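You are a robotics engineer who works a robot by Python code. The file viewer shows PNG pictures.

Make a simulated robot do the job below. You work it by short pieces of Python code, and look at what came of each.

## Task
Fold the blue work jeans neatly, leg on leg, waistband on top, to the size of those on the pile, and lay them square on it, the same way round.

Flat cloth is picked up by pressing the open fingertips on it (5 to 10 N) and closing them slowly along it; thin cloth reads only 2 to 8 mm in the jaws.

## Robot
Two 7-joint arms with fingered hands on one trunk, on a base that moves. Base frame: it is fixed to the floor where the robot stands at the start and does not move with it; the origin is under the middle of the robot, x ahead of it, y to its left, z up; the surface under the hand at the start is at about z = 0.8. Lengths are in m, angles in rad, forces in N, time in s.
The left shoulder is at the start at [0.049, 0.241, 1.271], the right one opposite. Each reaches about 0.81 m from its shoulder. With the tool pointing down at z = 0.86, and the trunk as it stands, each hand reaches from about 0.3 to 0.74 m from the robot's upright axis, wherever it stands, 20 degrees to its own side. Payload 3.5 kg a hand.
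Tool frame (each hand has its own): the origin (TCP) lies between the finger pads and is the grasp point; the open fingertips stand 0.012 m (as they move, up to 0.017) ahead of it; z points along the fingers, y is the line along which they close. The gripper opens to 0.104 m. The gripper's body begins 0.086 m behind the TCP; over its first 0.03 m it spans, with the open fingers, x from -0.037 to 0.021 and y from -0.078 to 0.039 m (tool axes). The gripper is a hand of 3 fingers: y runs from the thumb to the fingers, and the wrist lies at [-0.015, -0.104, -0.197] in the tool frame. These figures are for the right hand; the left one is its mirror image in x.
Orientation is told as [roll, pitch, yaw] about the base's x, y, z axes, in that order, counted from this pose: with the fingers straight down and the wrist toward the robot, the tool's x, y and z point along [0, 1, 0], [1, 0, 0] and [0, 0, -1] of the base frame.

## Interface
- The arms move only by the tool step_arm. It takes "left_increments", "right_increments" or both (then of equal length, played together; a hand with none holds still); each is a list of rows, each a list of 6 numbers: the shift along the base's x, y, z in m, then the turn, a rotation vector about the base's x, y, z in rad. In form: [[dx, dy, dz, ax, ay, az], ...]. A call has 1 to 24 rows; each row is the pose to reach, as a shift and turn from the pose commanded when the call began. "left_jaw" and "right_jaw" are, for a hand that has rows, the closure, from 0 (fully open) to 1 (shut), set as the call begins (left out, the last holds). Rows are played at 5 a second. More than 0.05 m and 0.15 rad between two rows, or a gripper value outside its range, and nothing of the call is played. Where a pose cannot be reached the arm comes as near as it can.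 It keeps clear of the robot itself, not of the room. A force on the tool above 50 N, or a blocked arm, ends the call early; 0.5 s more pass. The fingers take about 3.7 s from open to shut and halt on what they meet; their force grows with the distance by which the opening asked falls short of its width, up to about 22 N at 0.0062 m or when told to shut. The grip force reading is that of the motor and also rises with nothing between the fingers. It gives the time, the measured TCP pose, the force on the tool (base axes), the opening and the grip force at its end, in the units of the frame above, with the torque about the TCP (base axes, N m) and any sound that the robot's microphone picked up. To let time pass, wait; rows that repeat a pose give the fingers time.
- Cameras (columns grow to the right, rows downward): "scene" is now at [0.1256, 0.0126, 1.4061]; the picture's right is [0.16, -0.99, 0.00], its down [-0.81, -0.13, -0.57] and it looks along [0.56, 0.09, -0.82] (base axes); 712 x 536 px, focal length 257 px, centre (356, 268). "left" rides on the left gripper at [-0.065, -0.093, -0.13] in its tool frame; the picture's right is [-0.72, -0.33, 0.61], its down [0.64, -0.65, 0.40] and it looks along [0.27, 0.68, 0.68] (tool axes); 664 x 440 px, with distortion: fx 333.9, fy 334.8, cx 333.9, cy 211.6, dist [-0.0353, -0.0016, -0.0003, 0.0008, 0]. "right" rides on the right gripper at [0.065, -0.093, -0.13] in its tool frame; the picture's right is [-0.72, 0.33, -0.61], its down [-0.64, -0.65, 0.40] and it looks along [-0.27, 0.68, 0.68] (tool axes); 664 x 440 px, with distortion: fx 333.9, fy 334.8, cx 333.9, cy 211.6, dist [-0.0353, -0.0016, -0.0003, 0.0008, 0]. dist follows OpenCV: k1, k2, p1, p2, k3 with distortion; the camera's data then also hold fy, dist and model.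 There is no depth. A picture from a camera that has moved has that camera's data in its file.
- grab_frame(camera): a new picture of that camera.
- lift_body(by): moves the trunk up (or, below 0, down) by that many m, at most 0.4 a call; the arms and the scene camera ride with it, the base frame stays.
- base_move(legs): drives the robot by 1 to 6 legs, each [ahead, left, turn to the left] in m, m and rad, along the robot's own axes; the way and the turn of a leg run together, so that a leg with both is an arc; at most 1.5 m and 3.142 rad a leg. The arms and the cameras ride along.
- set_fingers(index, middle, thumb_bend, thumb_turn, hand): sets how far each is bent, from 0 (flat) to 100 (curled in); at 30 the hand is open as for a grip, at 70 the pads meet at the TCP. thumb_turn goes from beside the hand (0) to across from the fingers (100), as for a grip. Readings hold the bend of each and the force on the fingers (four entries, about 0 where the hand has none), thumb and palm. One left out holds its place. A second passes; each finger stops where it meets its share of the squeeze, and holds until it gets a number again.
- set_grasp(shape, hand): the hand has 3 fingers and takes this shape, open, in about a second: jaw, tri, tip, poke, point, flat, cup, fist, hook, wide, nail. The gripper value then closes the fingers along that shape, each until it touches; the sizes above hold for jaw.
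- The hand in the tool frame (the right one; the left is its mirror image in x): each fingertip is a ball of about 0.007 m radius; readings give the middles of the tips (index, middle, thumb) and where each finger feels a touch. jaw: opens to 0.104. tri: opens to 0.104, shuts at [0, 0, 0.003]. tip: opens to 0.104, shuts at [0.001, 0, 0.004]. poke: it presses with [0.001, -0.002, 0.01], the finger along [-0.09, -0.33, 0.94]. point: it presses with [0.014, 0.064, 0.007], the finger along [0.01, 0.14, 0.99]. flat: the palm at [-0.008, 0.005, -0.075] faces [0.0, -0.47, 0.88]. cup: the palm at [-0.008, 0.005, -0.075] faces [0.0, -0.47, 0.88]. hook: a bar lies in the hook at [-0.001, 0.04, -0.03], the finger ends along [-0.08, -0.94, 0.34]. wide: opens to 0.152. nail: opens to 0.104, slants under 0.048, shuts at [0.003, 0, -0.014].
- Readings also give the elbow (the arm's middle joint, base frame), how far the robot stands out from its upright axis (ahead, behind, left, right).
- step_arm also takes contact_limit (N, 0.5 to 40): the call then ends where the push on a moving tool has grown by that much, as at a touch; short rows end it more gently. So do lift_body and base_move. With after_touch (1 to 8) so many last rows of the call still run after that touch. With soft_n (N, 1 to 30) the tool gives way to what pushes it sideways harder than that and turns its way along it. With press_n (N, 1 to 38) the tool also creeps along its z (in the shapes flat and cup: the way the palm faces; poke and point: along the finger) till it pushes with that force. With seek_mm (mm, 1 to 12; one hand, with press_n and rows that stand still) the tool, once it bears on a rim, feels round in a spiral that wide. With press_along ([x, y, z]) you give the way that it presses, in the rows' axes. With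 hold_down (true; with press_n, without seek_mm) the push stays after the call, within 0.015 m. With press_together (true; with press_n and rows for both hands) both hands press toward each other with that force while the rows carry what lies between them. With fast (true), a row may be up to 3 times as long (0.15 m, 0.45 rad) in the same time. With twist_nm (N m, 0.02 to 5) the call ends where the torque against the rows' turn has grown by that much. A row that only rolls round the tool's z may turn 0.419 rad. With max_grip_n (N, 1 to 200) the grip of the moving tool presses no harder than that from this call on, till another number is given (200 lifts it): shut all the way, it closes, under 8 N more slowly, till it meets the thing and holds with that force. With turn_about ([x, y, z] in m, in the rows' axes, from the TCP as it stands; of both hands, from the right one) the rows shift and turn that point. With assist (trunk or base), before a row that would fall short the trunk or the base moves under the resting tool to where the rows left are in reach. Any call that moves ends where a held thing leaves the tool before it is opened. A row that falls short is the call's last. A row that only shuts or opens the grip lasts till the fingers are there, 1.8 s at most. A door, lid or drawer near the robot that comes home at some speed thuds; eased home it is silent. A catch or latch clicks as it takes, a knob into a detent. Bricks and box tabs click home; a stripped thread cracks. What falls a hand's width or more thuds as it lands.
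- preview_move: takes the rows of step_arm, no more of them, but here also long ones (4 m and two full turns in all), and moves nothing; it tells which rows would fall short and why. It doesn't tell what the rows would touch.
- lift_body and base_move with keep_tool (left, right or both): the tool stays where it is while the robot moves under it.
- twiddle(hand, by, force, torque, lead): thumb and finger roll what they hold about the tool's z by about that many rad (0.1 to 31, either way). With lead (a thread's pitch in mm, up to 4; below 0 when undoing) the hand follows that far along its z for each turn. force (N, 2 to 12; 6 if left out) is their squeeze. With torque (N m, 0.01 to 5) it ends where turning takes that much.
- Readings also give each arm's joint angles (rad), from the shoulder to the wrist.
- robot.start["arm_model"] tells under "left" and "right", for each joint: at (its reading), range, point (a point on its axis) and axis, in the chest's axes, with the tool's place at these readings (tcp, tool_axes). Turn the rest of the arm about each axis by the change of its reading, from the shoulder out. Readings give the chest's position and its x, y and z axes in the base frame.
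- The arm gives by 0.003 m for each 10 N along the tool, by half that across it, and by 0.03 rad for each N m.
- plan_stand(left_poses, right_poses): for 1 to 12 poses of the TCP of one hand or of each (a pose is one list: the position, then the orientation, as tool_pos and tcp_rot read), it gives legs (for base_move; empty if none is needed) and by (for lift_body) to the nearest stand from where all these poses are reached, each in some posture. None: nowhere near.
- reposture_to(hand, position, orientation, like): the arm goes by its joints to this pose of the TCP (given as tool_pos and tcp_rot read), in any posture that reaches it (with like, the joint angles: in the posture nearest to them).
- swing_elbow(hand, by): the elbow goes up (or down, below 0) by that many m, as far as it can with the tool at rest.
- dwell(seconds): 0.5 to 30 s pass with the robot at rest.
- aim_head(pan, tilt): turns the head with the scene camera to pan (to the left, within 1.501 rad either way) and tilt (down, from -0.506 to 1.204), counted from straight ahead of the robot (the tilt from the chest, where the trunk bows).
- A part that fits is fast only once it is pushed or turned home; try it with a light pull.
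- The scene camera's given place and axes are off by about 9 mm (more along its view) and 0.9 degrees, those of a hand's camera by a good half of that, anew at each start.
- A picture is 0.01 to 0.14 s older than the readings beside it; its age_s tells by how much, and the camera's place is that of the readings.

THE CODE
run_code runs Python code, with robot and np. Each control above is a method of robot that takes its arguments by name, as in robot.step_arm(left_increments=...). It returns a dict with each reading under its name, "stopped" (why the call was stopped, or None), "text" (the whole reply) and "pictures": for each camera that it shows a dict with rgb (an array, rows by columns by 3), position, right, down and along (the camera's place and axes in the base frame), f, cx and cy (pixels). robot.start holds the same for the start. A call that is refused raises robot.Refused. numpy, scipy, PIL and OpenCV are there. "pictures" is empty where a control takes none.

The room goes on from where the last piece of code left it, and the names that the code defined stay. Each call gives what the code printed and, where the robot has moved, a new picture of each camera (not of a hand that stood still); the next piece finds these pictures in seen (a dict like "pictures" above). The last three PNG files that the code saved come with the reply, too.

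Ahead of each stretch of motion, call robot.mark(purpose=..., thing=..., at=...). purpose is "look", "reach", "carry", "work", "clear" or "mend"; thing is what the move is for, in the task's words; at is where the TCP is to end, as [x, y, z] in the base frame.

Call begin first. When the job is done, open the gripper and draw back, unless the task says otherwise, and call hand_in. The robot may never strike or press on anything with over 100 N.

Request:
begin()

```text
The code runs in /workdir/runs/start0.
time: 0.0
left_tool_pos: [0.3815, 0.3363, 1.0638]
left_tcp_rot: [0.002, 0.0, 0.0]
left_ft_force: [0.0, 0.0, 0.0]
left_torque: [0.0, 0.0, 0.0]
left_opening: 0.1037
left_finger_force: 0.1
left_shape: jaw
left_bend: [30.0, 30.0, 30.0, 97.0]
left_finger forces: [0.0, 0.0, 0.0, 0.0, 0.0, 0.0]
left_fingertips: [[-0.0055, 0.0577, 0.0032], [0.0108, 0.0589, 0.0032], [-0.0001, -0.0593, 0.0017]]
left_joint angles: [0.176, 0.92, 0.183, 2.442, 0.878, -1.716, 0.572]
left_elbow: [0.094, 0.484, 1.096]
right_tool_pos: [0.4662, -0.0761, 1.0379]
right_tcp_rot: [0.0, 0.0, 0.0]
right_ft_force: [0.0, 0.0, 0.0]
right_torque: [0.0, 0.0, 0.0]
right_opening: 0.1036
right_finger_force: 0.1
right_shape: jaw
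right_bend: [30.0, 30.0, 30.0, 97.0]
right_finger forces: [0.0, 0.0, 0.0, 0.1, 0.0, 0.0]
right_fingertips: [[0.0055, 0.0579, 0.003], [-0.0108, 0.0593, 0.0031], [-0.0001, -0.0589, 0.0019]]
right_joint angles: [1.299, 0.503, -1.309, 2.059, 0.686, -1.696, 1.375]
right_elbow: [0.312, -0.361, 1.182]
trunk travel left (down, up): [-0.366, 0.388]
robot x, y, heading: [0.0013, 0.0004, 0.004]
stands out: [0.54, 0.24, 0.56, 0.43]
chest position: [0.029, -0.0, 1.2723]
chest axes: [[0.9968, 0.0, -0.0804], [0.0, 1.0, 0.0], [0.0804, 0.0, 0.9968]]
head pan, tilt: [0.161, 0.962]
at 0 s; pictures: scene, right, left
```

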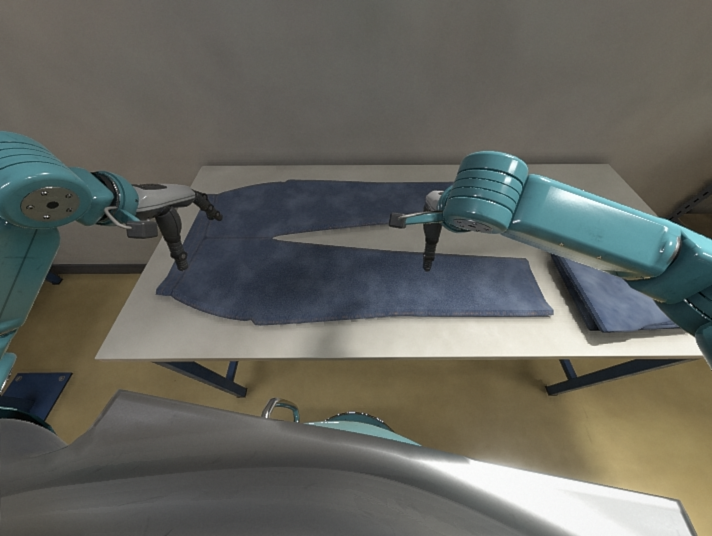

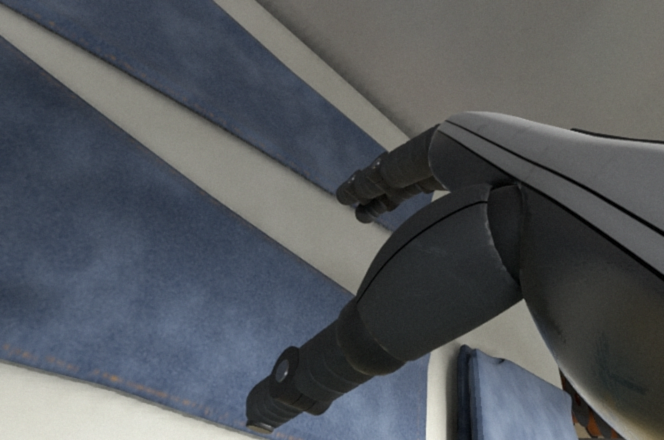

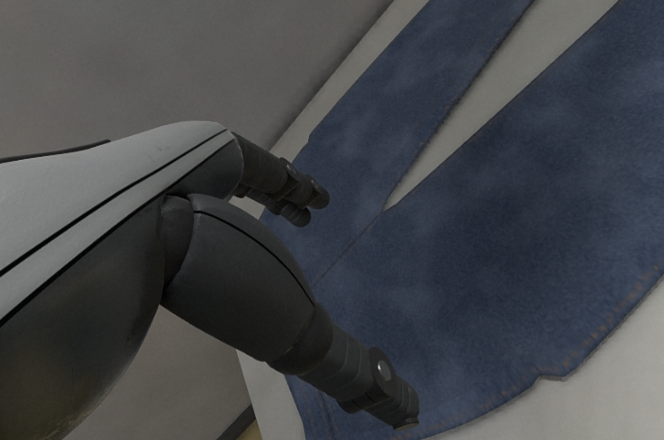

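```python
import numpy as np, cv2
from PIL import Image
print(robot.start.keys())
P=robot.start['pictures']
for k,v in P.items():
    print(k,{a:(b if a!='rgb' else b.shape) for a,b in v.items()})
print(robot.start['arm_model'])
def save(p,name,s=2,box=None):
    im=Image.fromarray(p['rgb'])
    if box: im=im.crop(box)
    im=im.resize((int(im.width*s),int(im.height*s)),Image.LANCZOS); im.save(name)
save(P['scene'],'s0.png',2.5,(80,130,712,400))
import os; print(os.getcwd())
```

```text
dict_keys(['stopped', 'text', 'time', 'left_tool_pos', 'left_tcp_rot', 'left_ft_force', 'left_torque', 'left_opening', 'left_finger_force', 'left_shape', 'left_bend', 'left_finger forces', 'left_fingertips', 'left_joint angles', 'left_elbow', 'right_tool_pos', 'right_tcp_rot', 'right_ft_force', 'right_torque', 'right_opening', 'right_finger_force', 'right_shape', 'right_bend', 'right_finger forces', 'right_fingertips', 'right_joint angles', 'right_elbow', 'trunk travel left (down, up)', 'robot x, y, heading', 'stands out', 'chest position', 'chest axes', 'head pan, tilt', 'pictures', 'arm_model'])
scene {'position': array([0.1256, 0.0126, 1.4061]), 'right': array([ 0.1591, -0.9873,  0.    ]), 'down': array([-0.8101, -0.1305, -0.5716]), 'along': array([ 0.5643,  0.0909, -0.8206]), 'f': 257.2, 'cx': 356.0, 'cy': 268.0, 'age_s': 0.042, 'rgb': (536, 712, 3)}
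right {'position': array([ 0.373 , -0.0111,  1.1675]), 'right': array([ 0.3275, -0.7197,  0.6121]), 'down': array([-0.6532, -0.6406, -0.4037]), 'along': array([ 0.6826, -0.2677, -0.6799]), 'f': 333.9, 'cx': 333.9, 'cy': 211.6, 'fy': 334.8, 'dist': array([-0.0353, -0.0016, -0.0003,  0.0008,  0.    ]), 'model': 'radial', 'age_s': 0.047, 'rgb': (440, 664, 3)}
left {'position': array([0.2893, 0.2713, 1.1935]), 'right': array([-0.3272, -0.7172, -0.6153]), 'down': array([-0.6529,  0.6423, -0.4014]), 'along': array([ 0.683 ,  0.2704, -0.6784]), 'f': 333.9, 'cx': 333.9, 'cy': 211.6, 'fy': 334.8, 'dist': array([-0.0353, -0.0016, -0.0003,  0.0008,  0.    ]), 'model': 'radial', 'age_s': 0.043, 'rgb': (440, 664, 3)}
{'left': {'at': [0.17715, 0.91979, 0.18309, 2.44172, 0.87842, -1.71618, 0.57247], 'range': [[-1.15192, 2.96706], [-0.40143, 2.56563], [-2.56563, 2.56563], [0.03491, 2.51327], [-2.86234, 2.86234], [-2.00713, 2.00713], [-3.00197, 3.00197]], 'point': [[0.02, 0.1735, 0.0], [0.02, 0.2405, 0.0], [0.0297, 0.3125, -0.054], [0.0793, 0.4836, -0.1708], [0.1488, 0.4529, -0.1161], [0.2482, 0.3511, 0.0087], [0.2847, 0.3512, -0.0324]], 'axis': [[0.0, -1.0, 0.0], [0.9844, 0.0, 0.1762], [-0.1068, -0.7955, 0.5965], [0.317, -0.5958, -0.7379], [-0.5253, 0.5375, -0.6597], [-0.4055, -0.8397, -0.3612], [-0.6641, -0.001, 0.7477]], 'slides': [False, False, False, False, False, False, False], 'tcp': [0.3682, 0.3363, -0.1795], 'tool_axes': [[0.0006, 1.0, 0.0018], [0.9968, -0.0007, 0.0804], [0.0804, 0.0018, -0.9968]]}, 'right': {'at': [1.29905, 0.50178, -1.3083, 2.05879, 0.68644, -1.69629, 1.37567], 'range': [[-1.15192, 2.96706], [-0.40143, 2.56563], [-2.56563, 2.56563], [0.03491, 2.51327], [-2.86234, 2.86234], [-2.00713, 2.00713], [-3.00197, 3.00197]], 'point': [[0.02, -0.1735, 0.0], [0.02, -0.2405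, 0.0], [0.0964, -0.284, -0.0213], [0.2896, -0.3613, -0.0674], [0.3234, -0.2754, -0.052], [0.3349, -0.0911, -0.0101], [0.3714, -0.0911, -0.0513]], 'axis': [[0.0, -1.0, 0.0], [-0.2684, 0.0, -0.9633], [0.8445, -0.481, -0.2353], [0.139, -0.2274, 0.9638], [0.0608, 0.9734, 0.2209], [0.734, -0.1936, 0.651], [0.6635, -0.0003, -0.7482]], 'slides': [False, False, False, False, False, False, False], 'tcp': [0.4547, -0.0761, -0.1985], 'tool_axes': [[0.0, 1.0, -0.0003], [0.9968, 0.0, 0.0796], [0.0796, -0.0003, -0.9968]]}}
/workdir/runs/start0
at 0 s; pictures: s0.png
```

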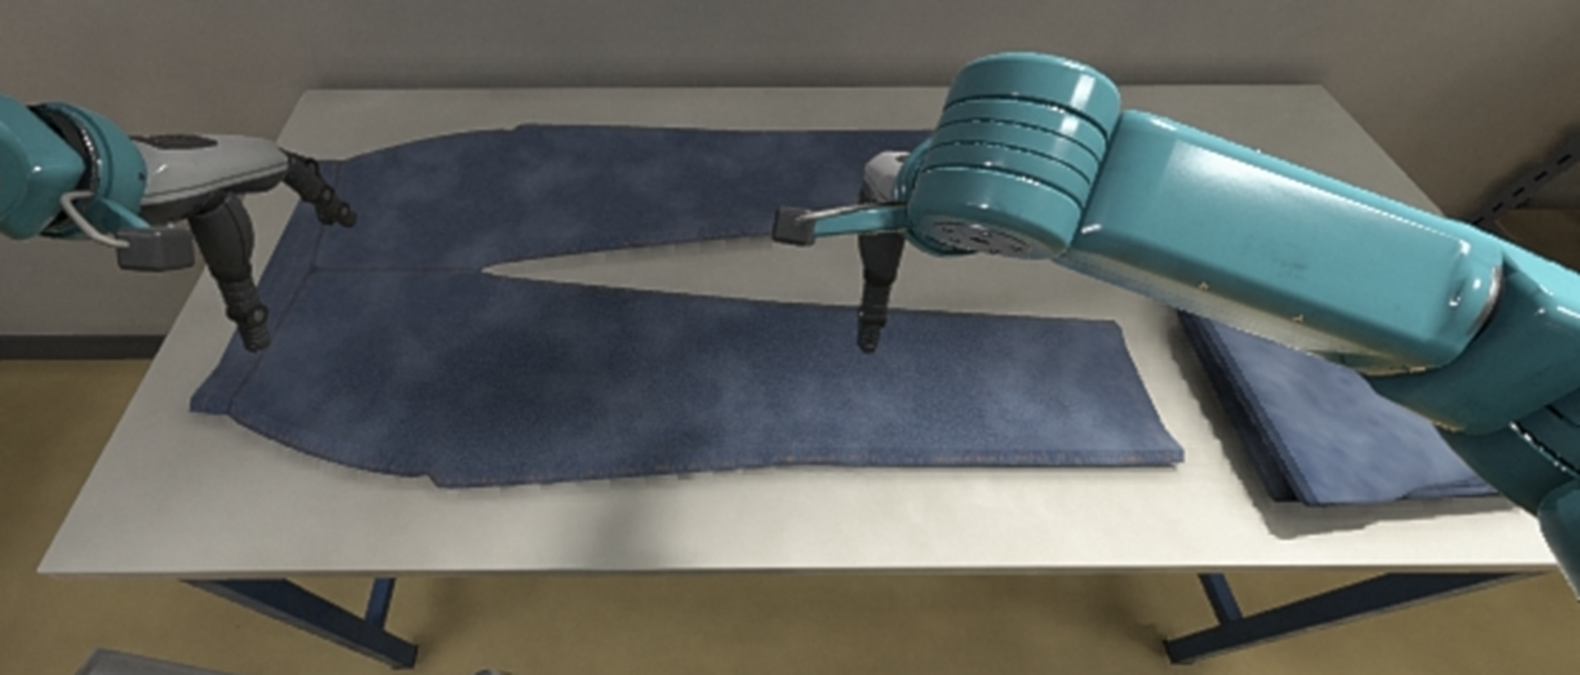

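```python
def proj(p,X):
    X=np.asarray(X,float); d=X-p['position']
    z=d@p['along']; x=(d@p['right'])/z; y=(d@p['down'])/z
    if 'dist' in p:
        k1,k2,p1,p2,k3=p['dist']; r2=x*x+y*y
        rad=1+k1*r2+k2*r2*r2+k3*r2**3
        x,y=x*rad+2*p1*x*y+p2*(r2+2*x*x), y*rad+p1*(r2+2*y*y)+2*p2*x*y
        bad=(z<=0.01)|(r2>2.5)
    else: bad=z<=0.01
    u=p['cx']+p['f']*x; v=p['cy']+p.get('fy',p['f'])*y
    return np.where(bad,-1e3,u),np.where(bad,-1e3,v)
def ray(p,u,v):
    if 'dist' in p:
        K=np.array([[p['f'],0,p['cx']],[0,p['fy'],p['cy']],[0,0,1]])
        x,y=cv2.undistortPoints(np.array([[[u,v]]],float),K,np.array(p['dist'])).ravel()
    else: x,y=(u-p['cx'])/p['f'],(v-p['cy'])/p['f']
    return p['along']+x*p['right']+y*p['down']
def hit(p,u,v,z=0.8):
    d=ray(p,u,v); return p['position']+d*(z-p['position'][2])/d[2]
def top(p,name,z=0.8,xr=(0.2,1.2),yr=(-1.1,0.8),s=800,gain=1.0,grid=0.1):
    W=int((yr[1]-yr[0])*s);H=int((xr[1]-xr[0])*s)
    ys=yr[1]-(np.arange(W)+.5)/s; xs=xr[1]-(np.arange(H)+.5)/s
    Y,X=np.meshgrid(ys,xs); Q=np.stack([X,Y,np.full_like(X,z)],-1)
    u,v=proj(p,Q)
    im=cv2.remap(p['rgb'],u.astype('f4'),v.astype('f4'),cv2.INTER_CUBIC)
    im=np.clip(im.astype(float)*gain,0,255).astype('u1')
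    raw=im.copy()
    if grid:
        ov=im.copy()
        for x in np.arange(np.ceil(xr[0]/grid-1e-6)*grid,xr[1],grid):
            r=int((xr[1]-x)*s); cv2.line(ov,(0,r),(W,r),(255,255,0),1)
        for y in np.arange(np.ceil(yr[0]/grid-1e-6)*grid,yr[1],grid):
            c=int((yr[1]-y)*s); cv2.line(ov,(c,0),(c,H),(255,255,0),1)
        im=cv2.addWeighted(im,0.75,ov,0.25,0)
        for x in np.arange(np.ceil(xr[0]/grid-1e-6)*grid,xr[1],grid):
            r=int((xr[1]-x)*s); cv2.putText(im,'%.2f'%x,(2,r-2),0,0.4,(255,60,60),1)
        for y in np.arange(np.ceil(yr[0]/grid-1e-6)*grid,yr[1],grid):
            c=int((yr[1]-y)*s); cv2.putText(im,'%.2f'%y,(c+2,12),0,0.4,(255,60,60),1)
    if name: Image.fromarray(im).save(name)
    return raw
top(P['scene'],'t0.png',gain=1.3);top(P['right'],'t1.png',gain=1.3);top(P['left'],'t2.png',gain=1.6);
```

```text
at 0 s; pictures: t0.png, t1.png, t2.png
```

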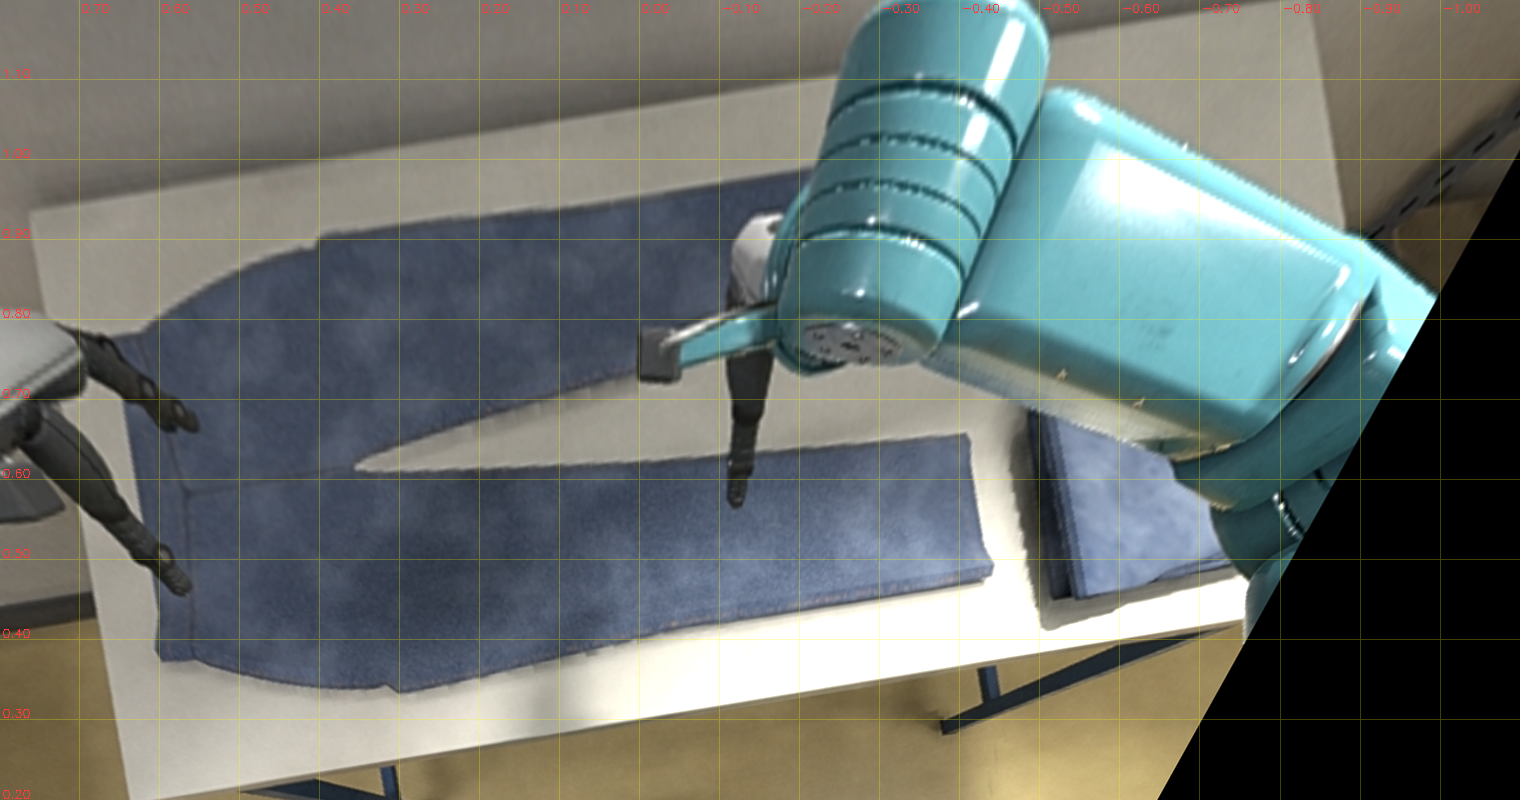

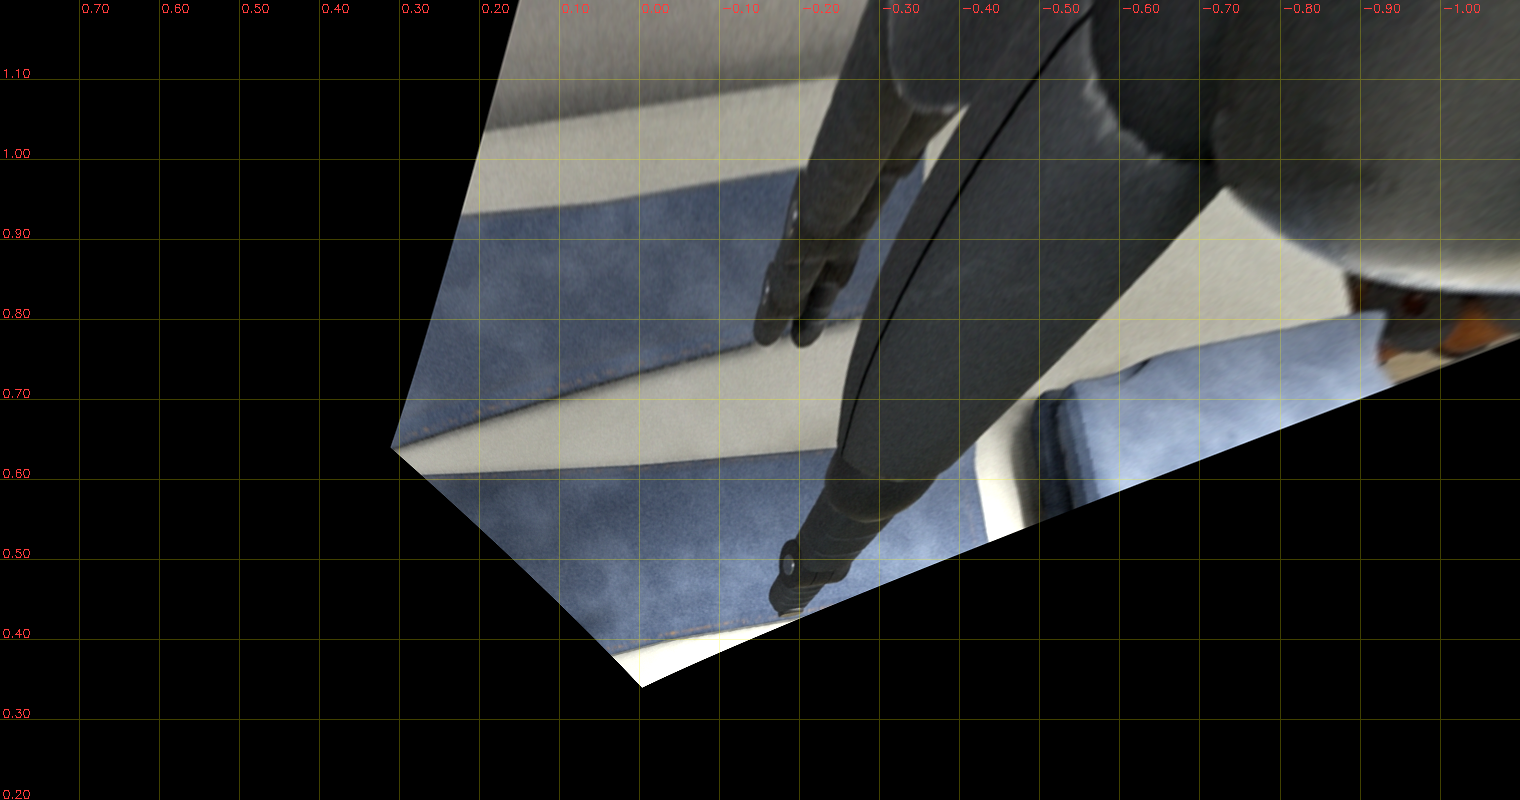

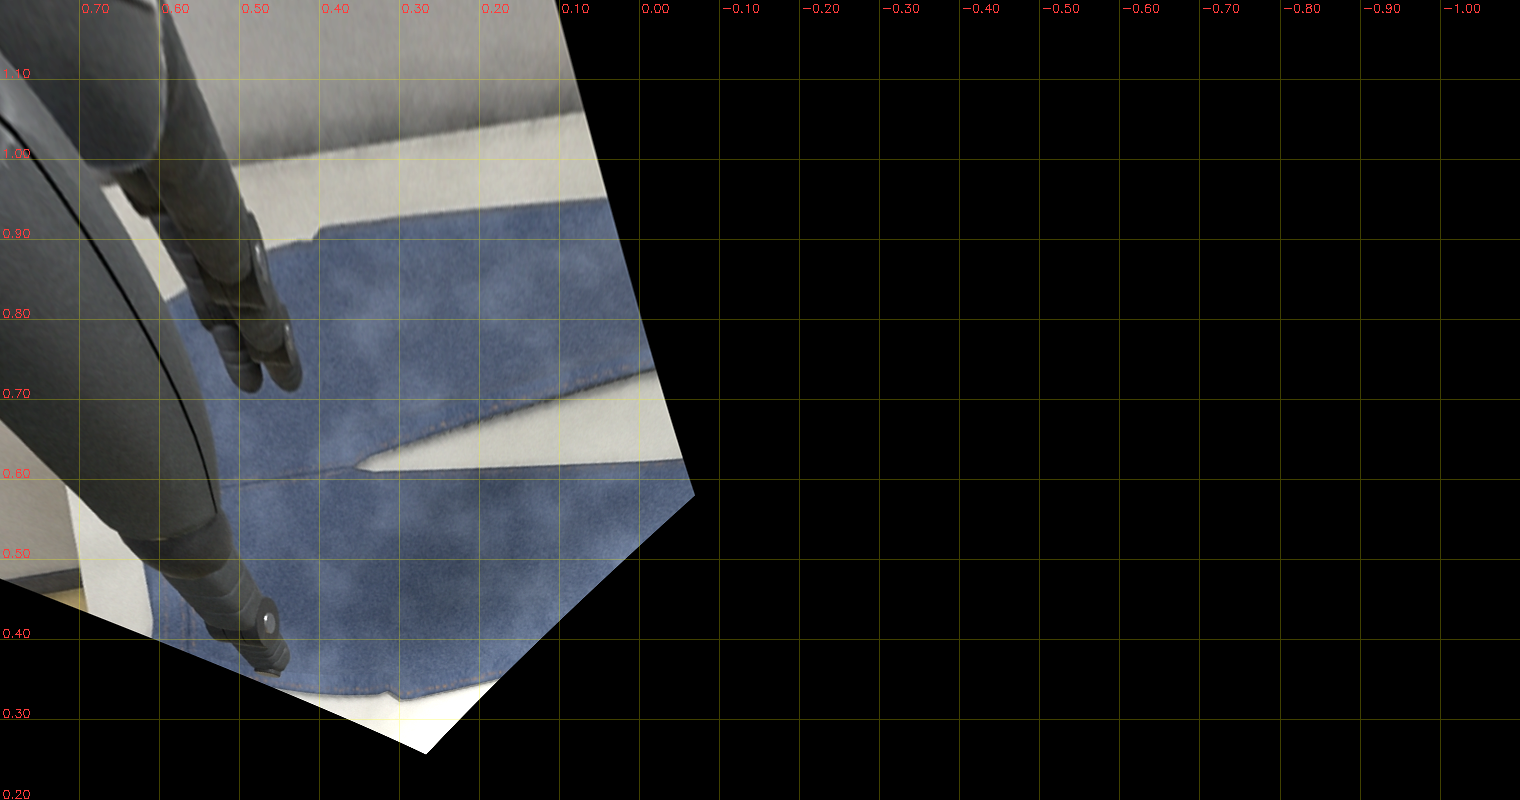

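```python
TH=0.164
eV=np.array([np.cos(TH),np.sin(TH),0]); eU=np.array([-np.sin(TH),np.cos(TH),0])
def W(v,u,z=0.8): return v*eV+u*eU+np.array([0,0,z])
def T(p): p=np.asarray(p); return np.array([p@eV,p@eU,p[2]])
for v in (0.80,0.85,0.90,0.93):
    L=[list(W(v-0.03,0.42,0.81))+[0,0,TH]]; R=[list(W(v,-0.40,0.81))+[0,0,TH]]
    r=robot.plan_stand(left_poses=L,right_poses=R); print(v,r['text'] if isinstance(r,dict) else r)
for v in (0.42,):
    L=[list(W(v+0.05,0.42,0.81))+[0,0,TH]]; R=[list(W(v,-0.40,0.81))+[0,0,TH]]
    r=robot.plan_stand(left_poses=L,right_poses=R); print(v,r)
print([m for m in dir(robot) if not m.startswith('_')])
```

```text
0.8 legs: [[0.225, 0.0, 0.0], [0.0, 0.0, 0.262]]
by: -0.1
0.85 legs: [[0.225, 0.0, 0.0], [0.0, 0.0, 0.262]]
by: -0.1
0.9 legs: None
by: None
0.93 legs: None
by: None
0.42 {'stopped': None, 'text': 'legs: []\nby: 0.0', 'legs': [], 'by': 0.0, 'pictures': {}}
['Refused', 'start']
at 0 s; pictures: scene
```

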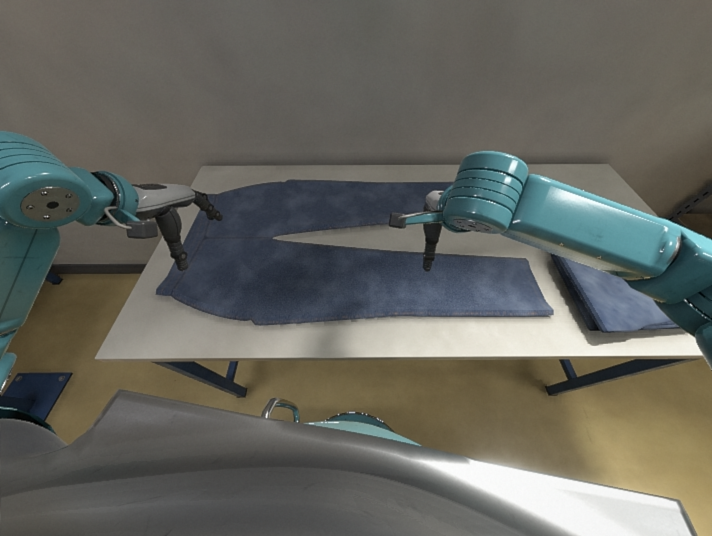

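```python
from scipy.spatial.transform import Rotation as Rot
R0=np.array([[0,1,0],[1,0,0],[0,0,-1.]]).T
def Rm(rpy): return Rot.from_euler('xyz',rpy).as_matrix()@R0
def rpy(R): return Rot.from_matrix(R@R0.T).as_euler('xyz')
for pitch in (0,-0.3,-0.6):
  for (ul,ur) in ((0.42,-0.40),(0.33,-0.33)):
    for v in (0.7,0.75,0.8,0.85,0.88,0.91,0.94,1.0):
        L=[list(W(v,ul,0.81))+[0,pitch,TH]]; R=[list(W(v,ur,0.81))+[0,pitch,TH]]
        r=robot.plan_stand(left_poses=L,right_poses=R); print(pitch,ul,ur,v,r['legs'],r['by'])
```

```text
0 0.42 -0.4 0.7 [[0.15, 0.0, 0.0]] -0.1
0 0.42 -0.4 0.75 [[0.225, 0.0, 0.0], [0.0, 0.0, 0.262]] -0.1
0 0.42 -0.4 0.8 [[0.225, 0.0, 0.0], [0.0, 0.0, 0.262]] -0.1
0 0.42 -0.4 0.85 [[0.225, 0.0, 0.0], [0.0, 0.0, 0.262]] -0.1
0 0.42 -0.4 0.88 None None
0 0.42 -0.4 0.91 None None
0 0.42 -0.4 0.94 None None
0 0.42 -0.4 1.0 None None
0 0.33 -0.33 0.7 [[0.075, 0.0, 0.0]] -0.2
0 0.33 -0.33 0.75 [[0.225, -0.075, 0.0]] -0.1
0 0.33 -0.33 0.8 [[0.225, -0.075, 0.0]] -0.1
0 0.33 -0.33 0.85 [[0.225, 0.0, 0.0], [0.0, 0.0, 0.262]] -0.1
0 0.33 -0.33 0.88 [[0.225, 0.0, 0.0], [0.0, 0.0, 0.262]] -0.1
0 0.33 -0.33 0.91 None None
0 0.33 -0.33 0.94 None None
0 0.33 -0.33 1.0 None None
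-0.3 0.42 -0.4 0.7 [] -0.3
-0.3 0.42 -0.4 0.75 [[0.225, -0.075, 0.0]] -0.1
-0.3 0.42 -0.4 0.8 [[0.225, 0.0, 0.0], [0.0, 0.0, 0.262]] -0.1
-0.3 0.42 -0.4 0.85 [[0.225, 0.0, 0.0], [0.0, 0.0, 0.262]] -0.1
-0.3 0.42 -0.4 0.88 [[0.225, 0.0, 0.0], [0.0, 0.0, 0.262]] -0.1
-0.3 0.42 -0.4 0.91 None None
-0.3 0.42 -0.4 0.94 None None
-0.3 0.42 -0.4 1.0 None None
-0.3 0.33 -0.33 0.7 [] -0.3
-0.3 0.33 -0.33 0.75 [[0.075, 0.0, 0.0]] -0.2
-0.3 0.33 -0.33 0.8 [[0.225, -0.075, 0.0]] -0.1
-0.3 0.33 -0.33 0.85 [[0.225, 0.0, 0.0], [0.0, 0.0, 0.262]] -0.1
-0.3 0.33 -0.33 0.88 [[0.225, 0.0, 0.0], [0.0, 0.0, 0.262]] -0.1
-0.3 0.33 -0.33 0.91 [[0.225, 0.0, 0.0], [0.0, 0.0, 0.262]] -0.1
-0.3 0.33 -0.33 0.94 None None
-0.3 0.33 -0.33 1.0 None None
-0.6 0.42 -0.4 0.7 [] -0.3
-0.6 0.42 -0.4 0.75 [] -0.3
-0.6 0.42 -0.4 0.8 [[0.225, 0.0, 0.0], [0.0, 0.0, 0.262]] -0.1
-0.6 0.42 -0.4 0.85 [[0.225, 0.0, 0.0], [0.0, 0.0, 0.262]] -0.1
-0.6 0.42 -0.4 0.88 [[0.225, 0.0, 0.0], [0.0, 0.0, 0.262]] -0.1
-0.6 0.42 -0.4 0.91 None None
-0.6 0.42 -0.4 0.94 None None
-0.6 0.42 -0.4 1.0 None None
-0.6 0.33 -0.33 0.7 [] -0.2
-0.6 0.33 -0.33 0.75 [] -0.3
-0.6 0.33 -0.33 0.8 [[0.225, -0.075, 0.0]] -0.1
-0.6 0.33 -0.33 0.85 [[0.225, 0.0, 0.0], [0.0, 0.0, 0.262]] -0.1
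-0.6 0.33 -0.33 0.88 [[0.225, 0.0, 0.0], [0.0, 0.0, 0.262]] -0.1
-0.6 0.33 -0.33 0.91 [[0.225, 0.0, 0.0], [0.0, 0.0, 0.262]] -0.1
-0.6 0.33 -0.33 0.94 [[0.225, 0.0, 0.0], [0.0, 0.0, 0.262]] -0.1
-0.6 0.33 -0.33 1.0 None None
at 0 s; pictures: scene
```

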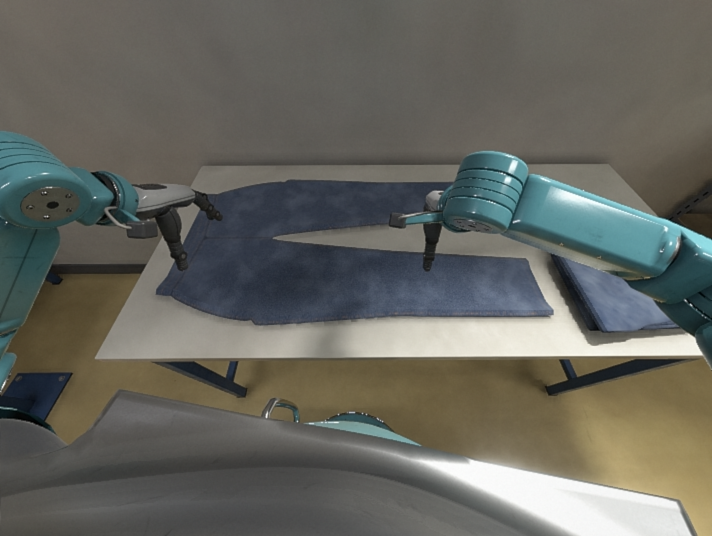

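```python
for (v,u) in ((0.5,-0.9),(0.5,-1.2),(0.5,-1.5),(0.9,-0.75),(0.95,-0.24),(0.97,-0.24),(1.0,-0.24),(0.9,-0.24),(0.85,-0.24),(0.8,-0.24),(0.75,-0.24),(-1.0,0),(-1.3,0)):
    R=[list(W(v,u,0.81))+[0,0,TH]]
    r=robot.plan_stand(right_poses=R); print(v,u,r['legs'],r['by'])
for z in (1.0,1.2,1.5):
  for v in (0.9,1.0,1.05,1.1):
    R=[list(W(v,-0.24,z))+[0,-0.8,TH]]
    r=robot.plan_stand(right_poses=R); print(z,v,r['legs'],r['by'])
```

```text
0.5 -0.9 [[0.15, -0.3, 0.0]] -0.1
0.5 -1.2 [[0.3, -0.525, 0.0]] -0.1
0.5 -1.5 [[0.225, -0.975, 0.0]] -0.1
0.9 -0.75 [[0.3, -0.525, 0.0], [0.0, 0.0, 0.524]] -0.1
0.95 -0.24 [[0.225, -0.225, 0.0], [0.0, 0.0, 1.047]] -0.1
0.97 -0.24 [[0.225, -0.15, 0.0], [0.0, 0.0, 1.571]] -0.1
1.0 -0.24 [[0.225, -0.15, 0.0], [0.0, 0.0, 1.571]] -0.1
0.9 -0.24 [[0.225, -0.075, 0.0], [0.0, 0.0, 0.524]] -0.1
0.85 -0.24 [[0.225, 0.0, 0.0], [0.0, 0.0, 0.262]] -0.1
0.8 -0.24 [[0.15, 0.075, 0.0], [0.0, 0.0, 0.262]] -0.1
0.75 -0.24 [[0.075, 0.0, 0.0], [0.0, 0.0, 0.262]] -0.2
-1.0 0 [[-0.75, 0.075, 0.0]] 0.0
-1.3 0 [[-1.05, 0.0, 0.0]] 0.0
1.0 0.9 [[0.225, -0.075, 0.0]] -0.1
1.0 1.0 [[0.225, 0.0, 0.0], [0.0, 0.0, 0.262]] -0.1
1.0 1.05 [[0.225, -0.075, 0.0], [0.0, 0.0, 0.524]] -0.1
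1.0 1.1 [[0.225, -0.15, 0.0], [0.0, 0.0, 1.571]] -0.1
1.2 0.9 [[0.15, 0.0, 0.0], [0.0, 0.0, 0.262]] 0.0
1.2 1.0 [[0.225, 0.0, 0.0], [0.0, 0.0, 0.262]] -0.1
1.2 1.05 [[0.225, -0.075, 0.0], [0.0, 0.0, 0.524]] -0.1
1.2 1.1 [[0.225, -0.15, 0.0], [0.0, 0.0, 1.571]] -0.1
1.5 0.9 [[0.15, 0.0, 0.0], [0.0, 0.0, 0.524]] 0.1
1.5 1.0 [[0.15, 0.0, 0.0], [0.0, 0.0, 1.047]] 0.2
1.5 1.05 [[0.15, 0.0, 0.0], [0.0, 0.0, 1.047]] 0.2
1.5 1.1 [[0.225, -0.3, 0.0], [0.0, 0.0, 1.571]] 0.2
at 0 s; pictures: scene
```

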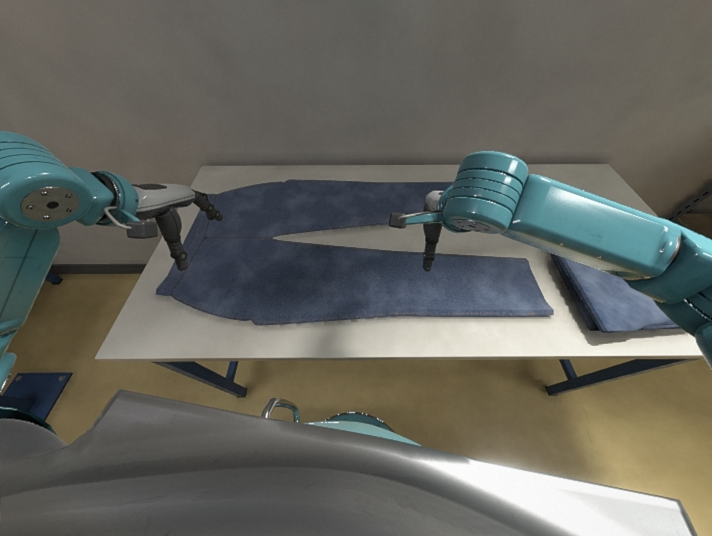

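```python
def show(r,keys=('time','left_tool_pos','left_tcp_rot','left_ft_force','left_opening','left_finger_force','right_tool_pos','right_tcp_rot','right_ft_force','right_opening','right_finger_force','robot x, y, heading','stopped')):
    for k in keys:
        if k in r: print(k,':',r[k])
robot.mark(purpose='look',thing='pile of folded jeans',at=[0.466,-0.076,1.038])
r=robot.swing_elbow(hand='right',by=-0.17); print(r['text'])
r=robot.aim_head(pan=-0.55,tilt=0.85); print(r['text'])
last=r
```

```text
time: 1.7
left_tool_pos: [0.3816, 0.336, 1.0638]
left_tcp_rot: [0.002, 0.0, -0.002]
left_ft_force: [0.1, -0.2, -0.1]
left_torque: [0.02, 0.01, 0.01]
left_opening: 0.1037
left_finger_force: 0.0
left_shape: jaw
left_bend: [30.0, 30.0, 30.0, 97.0]
left_finger forces: [0.1, 0.1, 0.0, 0.0, 0.0, 0.0]
left_fingertips: [[-0.0055, 0.0577, 0.0032], [0.0108, 0.0589, 0.0032], [-0.0001, -0.0593, 0.0017]]
left_joint angles: [0.175, 0.92, 0.182, 2.442, 0.876, -1.714, 0.571]
left_elbow: [0.094, 0.483, 1.096]
right_tool_pos: [0.466, -0.0767, 1.0379]
right_tcp_rot: [0.0, 0.004, 0.0]
right_ft_force: [0.3, -0.1, 0.1]
right_torque: [0.0, 0.04, 0.0]
right_opening: 0.1037
right_finger_force: 0.1
right_shape: jaw
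right_bend: [30.0, 30.0, 30.0, 97.0]
right_finger forces: [0.0, 0.0, 0.0, 0.1, 0.1, 0.1]
right_fingertips: [[0.0055, 0.0579, 0.003], [-0.0108, 0.0593, 0.0031], [-0.0001, -0.0589, 0.0019]]
right_joint angles: [0.627, -0.021, -0.527, 2.059, -0.073, -1.984, 0.494]
right_elbow: [0.226, -0.22, 1.027]
trunk travel left (down, up): [-0.366, 0.388]
robot x, y, heading: [0.0013, 0.0004, 0.004]
stands out: [0.54, 0.24, 0.56, 0.3]
chest position: [0.029, -0.0003, 1.273]
chest axes: [[0.9968, 0.0, -0.0802], [0.0, 1.0, 0.0003], [0.0802, -0.0003, 0.9968]]
head pan, tilt: [0.161, 0.962]
time: 3.2
left_tool_pos: [0.3815, 0.3363, 1.0638]
left_tcp_rot: [0.002, 0.0, 0.0]
left_ft_force: [-0.1, -0.2, -0.2]
left_torque: [0.03, -0.03, 0.03]
left_opening: 0.1037
left_finger_force: 0.0
left_shape: jaw
left_bend: [30.0, 30.0, 30.0, 97.0]
left_finger forces: [0.0, 0.0, 0.1, 0.0, 0.1, 0.0]
left_fingertips: [[-0.0055, 0.0577, 0.0032], [0.0108, 0.0589, 0.0032], [-0.0001, -0.0593, 0.0017]]
left_joint angles: [0.175, 0.92, 0.183, 2.442, 0.876, -1.714, 0.571]
left_elbow: [0.094, 0.483, 1.096]
right_tool_pos: [0.4661, -0.0763, 1.0383]
right_tcp_rot: [0.0, 0.002, 0.0]
right_ft_force: [0.5, -0.2, -0.5]
right_torque: [0.03, 0.04, 0.02]
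right_opening: 0.1037
right_finger_force: 0.1
right_shape: jaw
right_bend: [30.0, 30.0, 30.0, 97.0]
right_finger forces: [0.0, 0.0, 0.1, 0.0, 0.1, 0.1]
right_fingertips: [[0.0055, 0.0579, 0.003], [-0.0108, 0.0593, 0.0031], [-0.0001, -0.0589, 0.0019]]
right_joint angles: [0.628, -0.019, -0.529, 2.059, -0.072, -1.984, 0.497]
right_elbow: [0.227, -0.22, 1.027]
trunk travel left (down, up): [-0.366, 0.388]
robot x, y, heading: [0.0013, 0.0004, 0.004]
stands out: [0.54, 0.24, 0.56, 0.3]
chest position: [0.0288, 0.0, 1.2729]
chest axes: [[0.9968, 0.0, -0.0801], [0.0, 1.0, 0.0], [0.0801, 0.0, 0.9968]]
head pan, tilt: [-0.55, 0.85]
at 3 s; pictures: scene
```

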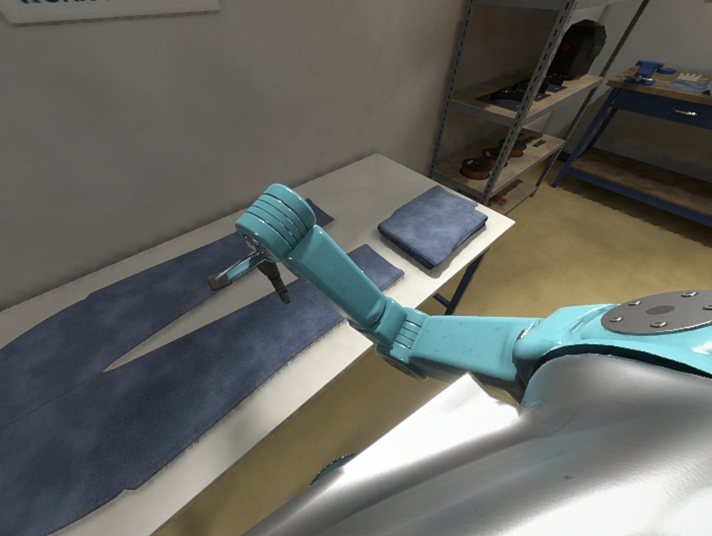

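```python
def grab(cam,n=1):
    ims=[]
    for i in range(n):
        r=robot.grab_frame(camera=cam); p=r['pictures'][cam]; ims.append(p['rgb'].astype(float))
    p=dict(p); p['rgb']=np.clip(np.mean(ims,0),0,255).astype('u1'); return p
def topT(p,name,z=0.8,vr=(0.25,1.1),ur=(-1.1,0.7),s=850,gain=1.0,grid=0.1,gamma=1.0):
    Wd=int((ur[1]-ur[0])*s);H=int((vr[1]-vr[0])*s)
    us=ur[1]-(np.arange(Wd)+.5)/s; vs=vr[1]-(np.arange(H)+.5)/s
    U,V=np.meshgrid(us,vs); Q=V[...,None]*eV+U[...,None]*eU+np.array([0,0,z])
    a,b=proj(p,Q)
    im=cv2.remap(p['rgb'],a.astype('f4'),b.astype('f4'),cv2.INTER_CUBIC)
    im=np.clip(255*(im.astype(float)*gain/255)**gamma,0,255).astype('u1')
    raw=im.copy()
    if grid:
        ov=im.copy()
        gv=np.arange(np.ceil(vr[0]/grid-1e-6)*grid,vr[1],grid); gu=np.arange(np.ceil(ur[0]/grid-1e-6)*grid,ur[1],grid)
        for x in gv:
            r=int((vr[1]-x)*s); cv2.line(ov,(0,r),(Wd,r),(255,255,0),1)
        for y in gu:
            c=int((ur[1]-y)*s); cv2.line(ov,(c,0),(c,H),(255,255,0),1)
        im=cv2.addWeighted(im,0.75,ov,0.25,0)
        for x in gv:
            r=int((vr[1]-x)*s); cv2.putText(im,'%.2f'%x,(2,r-2),0,0.45,(255,40,40),1)
        for y in gu:
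            c=int((ur[1]-y)*s); cv2.putText(im,'%.2f'%y,(c+2,12),0,0.45,(255,40,40),1)
    if name: Image.fromarray(im).save(name)
    return raw
S1=grab('scene',8)
save(S1,'a.png',8,(360,170,530,290))
topT(S1,'b.png',gain=1.2)
topT(S1,'c.png',z=0.85,vr=(0.25,0.75),ur=(-1.05,-0.45),s=1800,gain=1.4,grid=0.05);
```

```text
at 3 s; pictures: a.png, b.png, c.png
```

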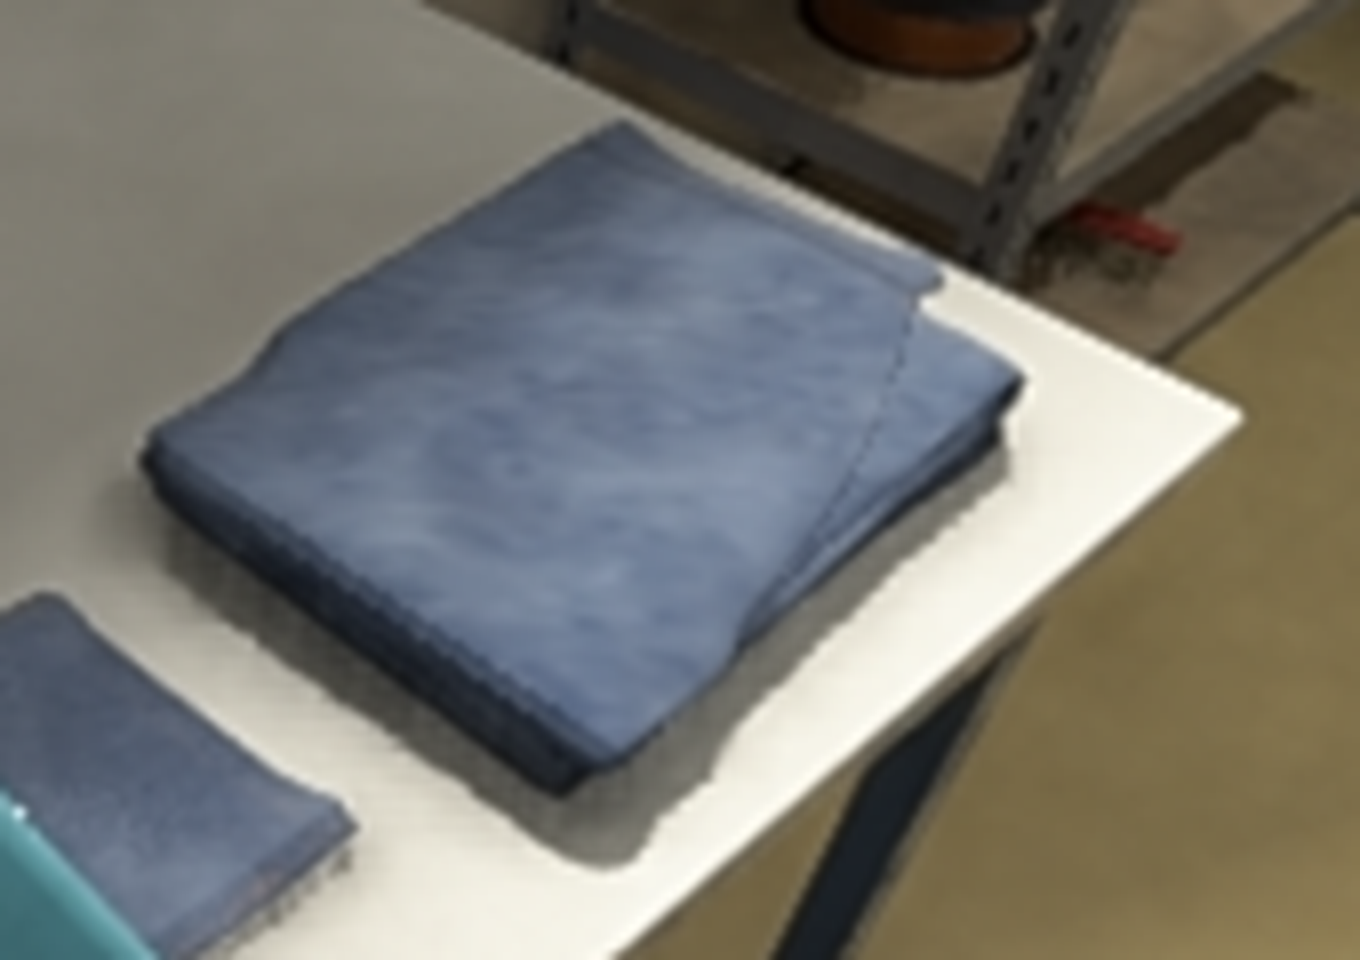

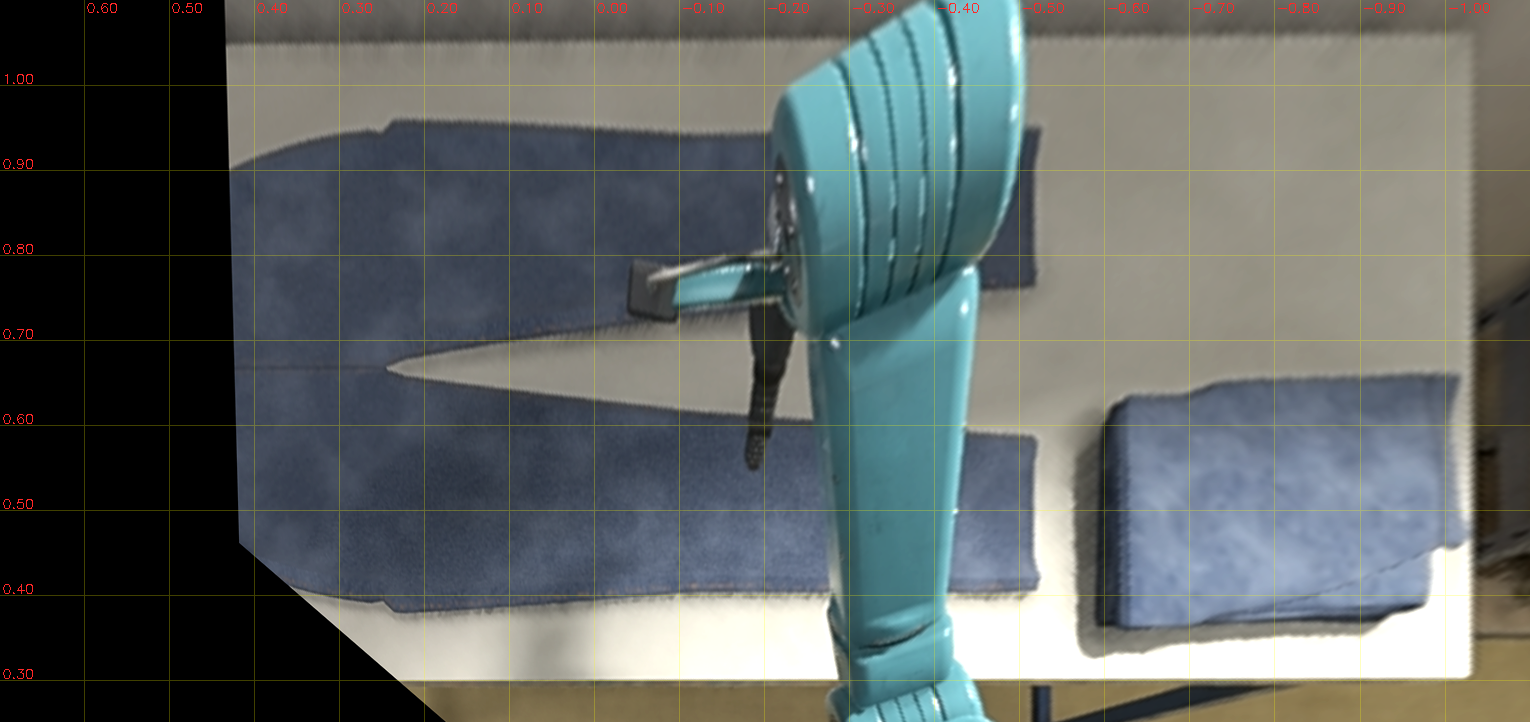

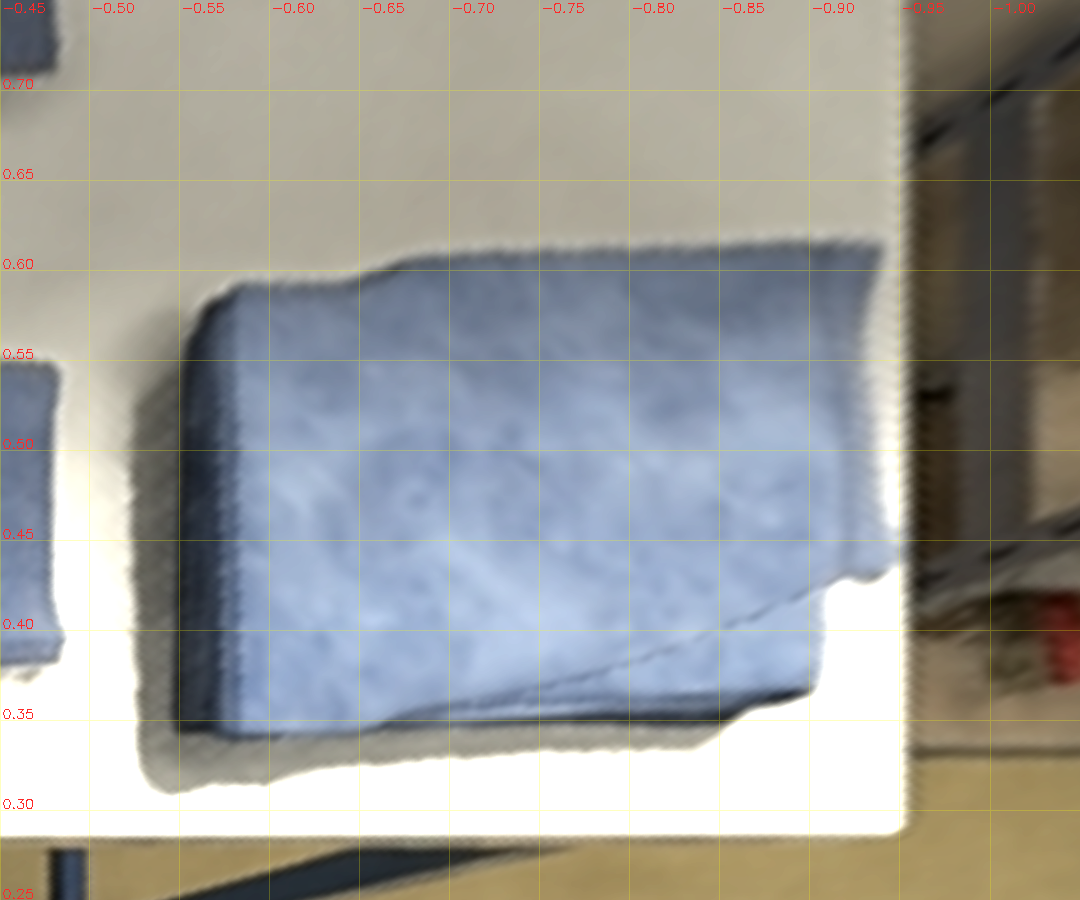

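```python
res=set()
for uc in np.arange(-0.5,0.31,0.075):
    for v in (0.84,0.87,0.89,0.91,0.93,0.95):
        L=[list(W(v,uc+0.26,0.81))+[0,0,TH]]; R=[list(W(v,uc-0.26,0.81))+[0,0,TH]]
        r=robot.plan_stand(left_poses=L,right_poses=R)
        if r['legs']:
            a=r['legs'][0]; h=r['legs'][1][2] if len(r['legs'])>1 else 0
            t=T([a[0],a[1],0]); print('%.2f %.2f -> v %.3f u %.3f head %.2f by %s'%(uc,v,t[0],t[1],h,r['by']))
        else:
            print('%.2f %.2f none'%(uc,v)); break
```

```text
-0.50 0.84 -> v 0.223 u -0.493 head 0.26 by -0.1
-0.50 0.87 -> v 0.223 u -0.493 head 0.00 by -0.1
-0.50 0.89 -> v 0.223 u -0.493 head 0.00 by -0.1
-0.50 0.91 none
-0.42 0.84 -> v 0.223 u -0.493 head 0.00 by -0.1
-0.42 0.87 -> v 0.223 u -0.493 head 0.00 by -0.1
-0.42 0.89 -> v 0.223 u -0.493 head 0.00 by -0.1
-0.42 0.91 none
-0.35 0.84 -> v 0.223 u -0.493 head 0.00 by -0.1
-0.35 0.87 -> v 0.223 u -0.493 head 0.26 by -0.1
-0.35 0.89 none
-0.27 0.84 -> v 0.197 u -0.185 head 0.00 by -0.1
-0.27 0.87 -> v 0.197 u -0.185 head 0.26 by -0.1
-0.27 0.89 none
-0.20 0.84 -> v 0.210 u -0.111 head 0.26 by -0.1
-0.20 0.87 -> v 0.210 u -0.111 head 0.26 by -0.1
-0.20 0.89 -> v 0.210 u -0.111 head 0.26 by -0.1
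-0.20 0.91 none
-0.12 0.84 -> v 0.222 u -0.037 head 0.26 by -0.1
-0.12 0.87 -> v 0.210 u -0.111 head 0.00 by -0.1
-0.12 0.89 -> v 0.222 u -0.037 head 0.26 by -0.1
-0.12 0.91 none
-0.05 0.84 -> v 0.222 u -0.037 head 0.26 by -0.1
-0.05 0.87 -> v 0.222 u -0.037 head 0.26 by -0.1
-0.05 0.89 -> v 0.222 u -0.037 head 0.26 by -0.1
-0.05 0.91 none
0.03 0.84 -> v 0.222 u -0.037 head 0.26 by -0.1
0.03 0.87 -> v 0.222 u -0.037 head 0.26 by -0.1
0.03 0.89 -> v 0.222 u -0.037 head 0.26 by -0.1
0.03 0.91 none
0.10 0.84 -> v 0.222 u -0.037 head 0.26 by -0.1
0.10 0.87 -> v 0.222 u -0.037 head 0.26 by -0.1
0.10 0.89 none
0.18 0.84 -> v 0.185 u 0.197 head 0.00 by -0.1
0.18 0.87 -> v 0.185 u 0.197 head 0.26 by -0.1
0.18 0.89 none
0.25 0.84 -> v 0.197 u 0.271 head 0.26 by -0.1
0.25 0.87 -> v 0.197 u 0.271 head 0.26 by -0.1
0.25 0.89 none
at 3 s; pictures: scene
```

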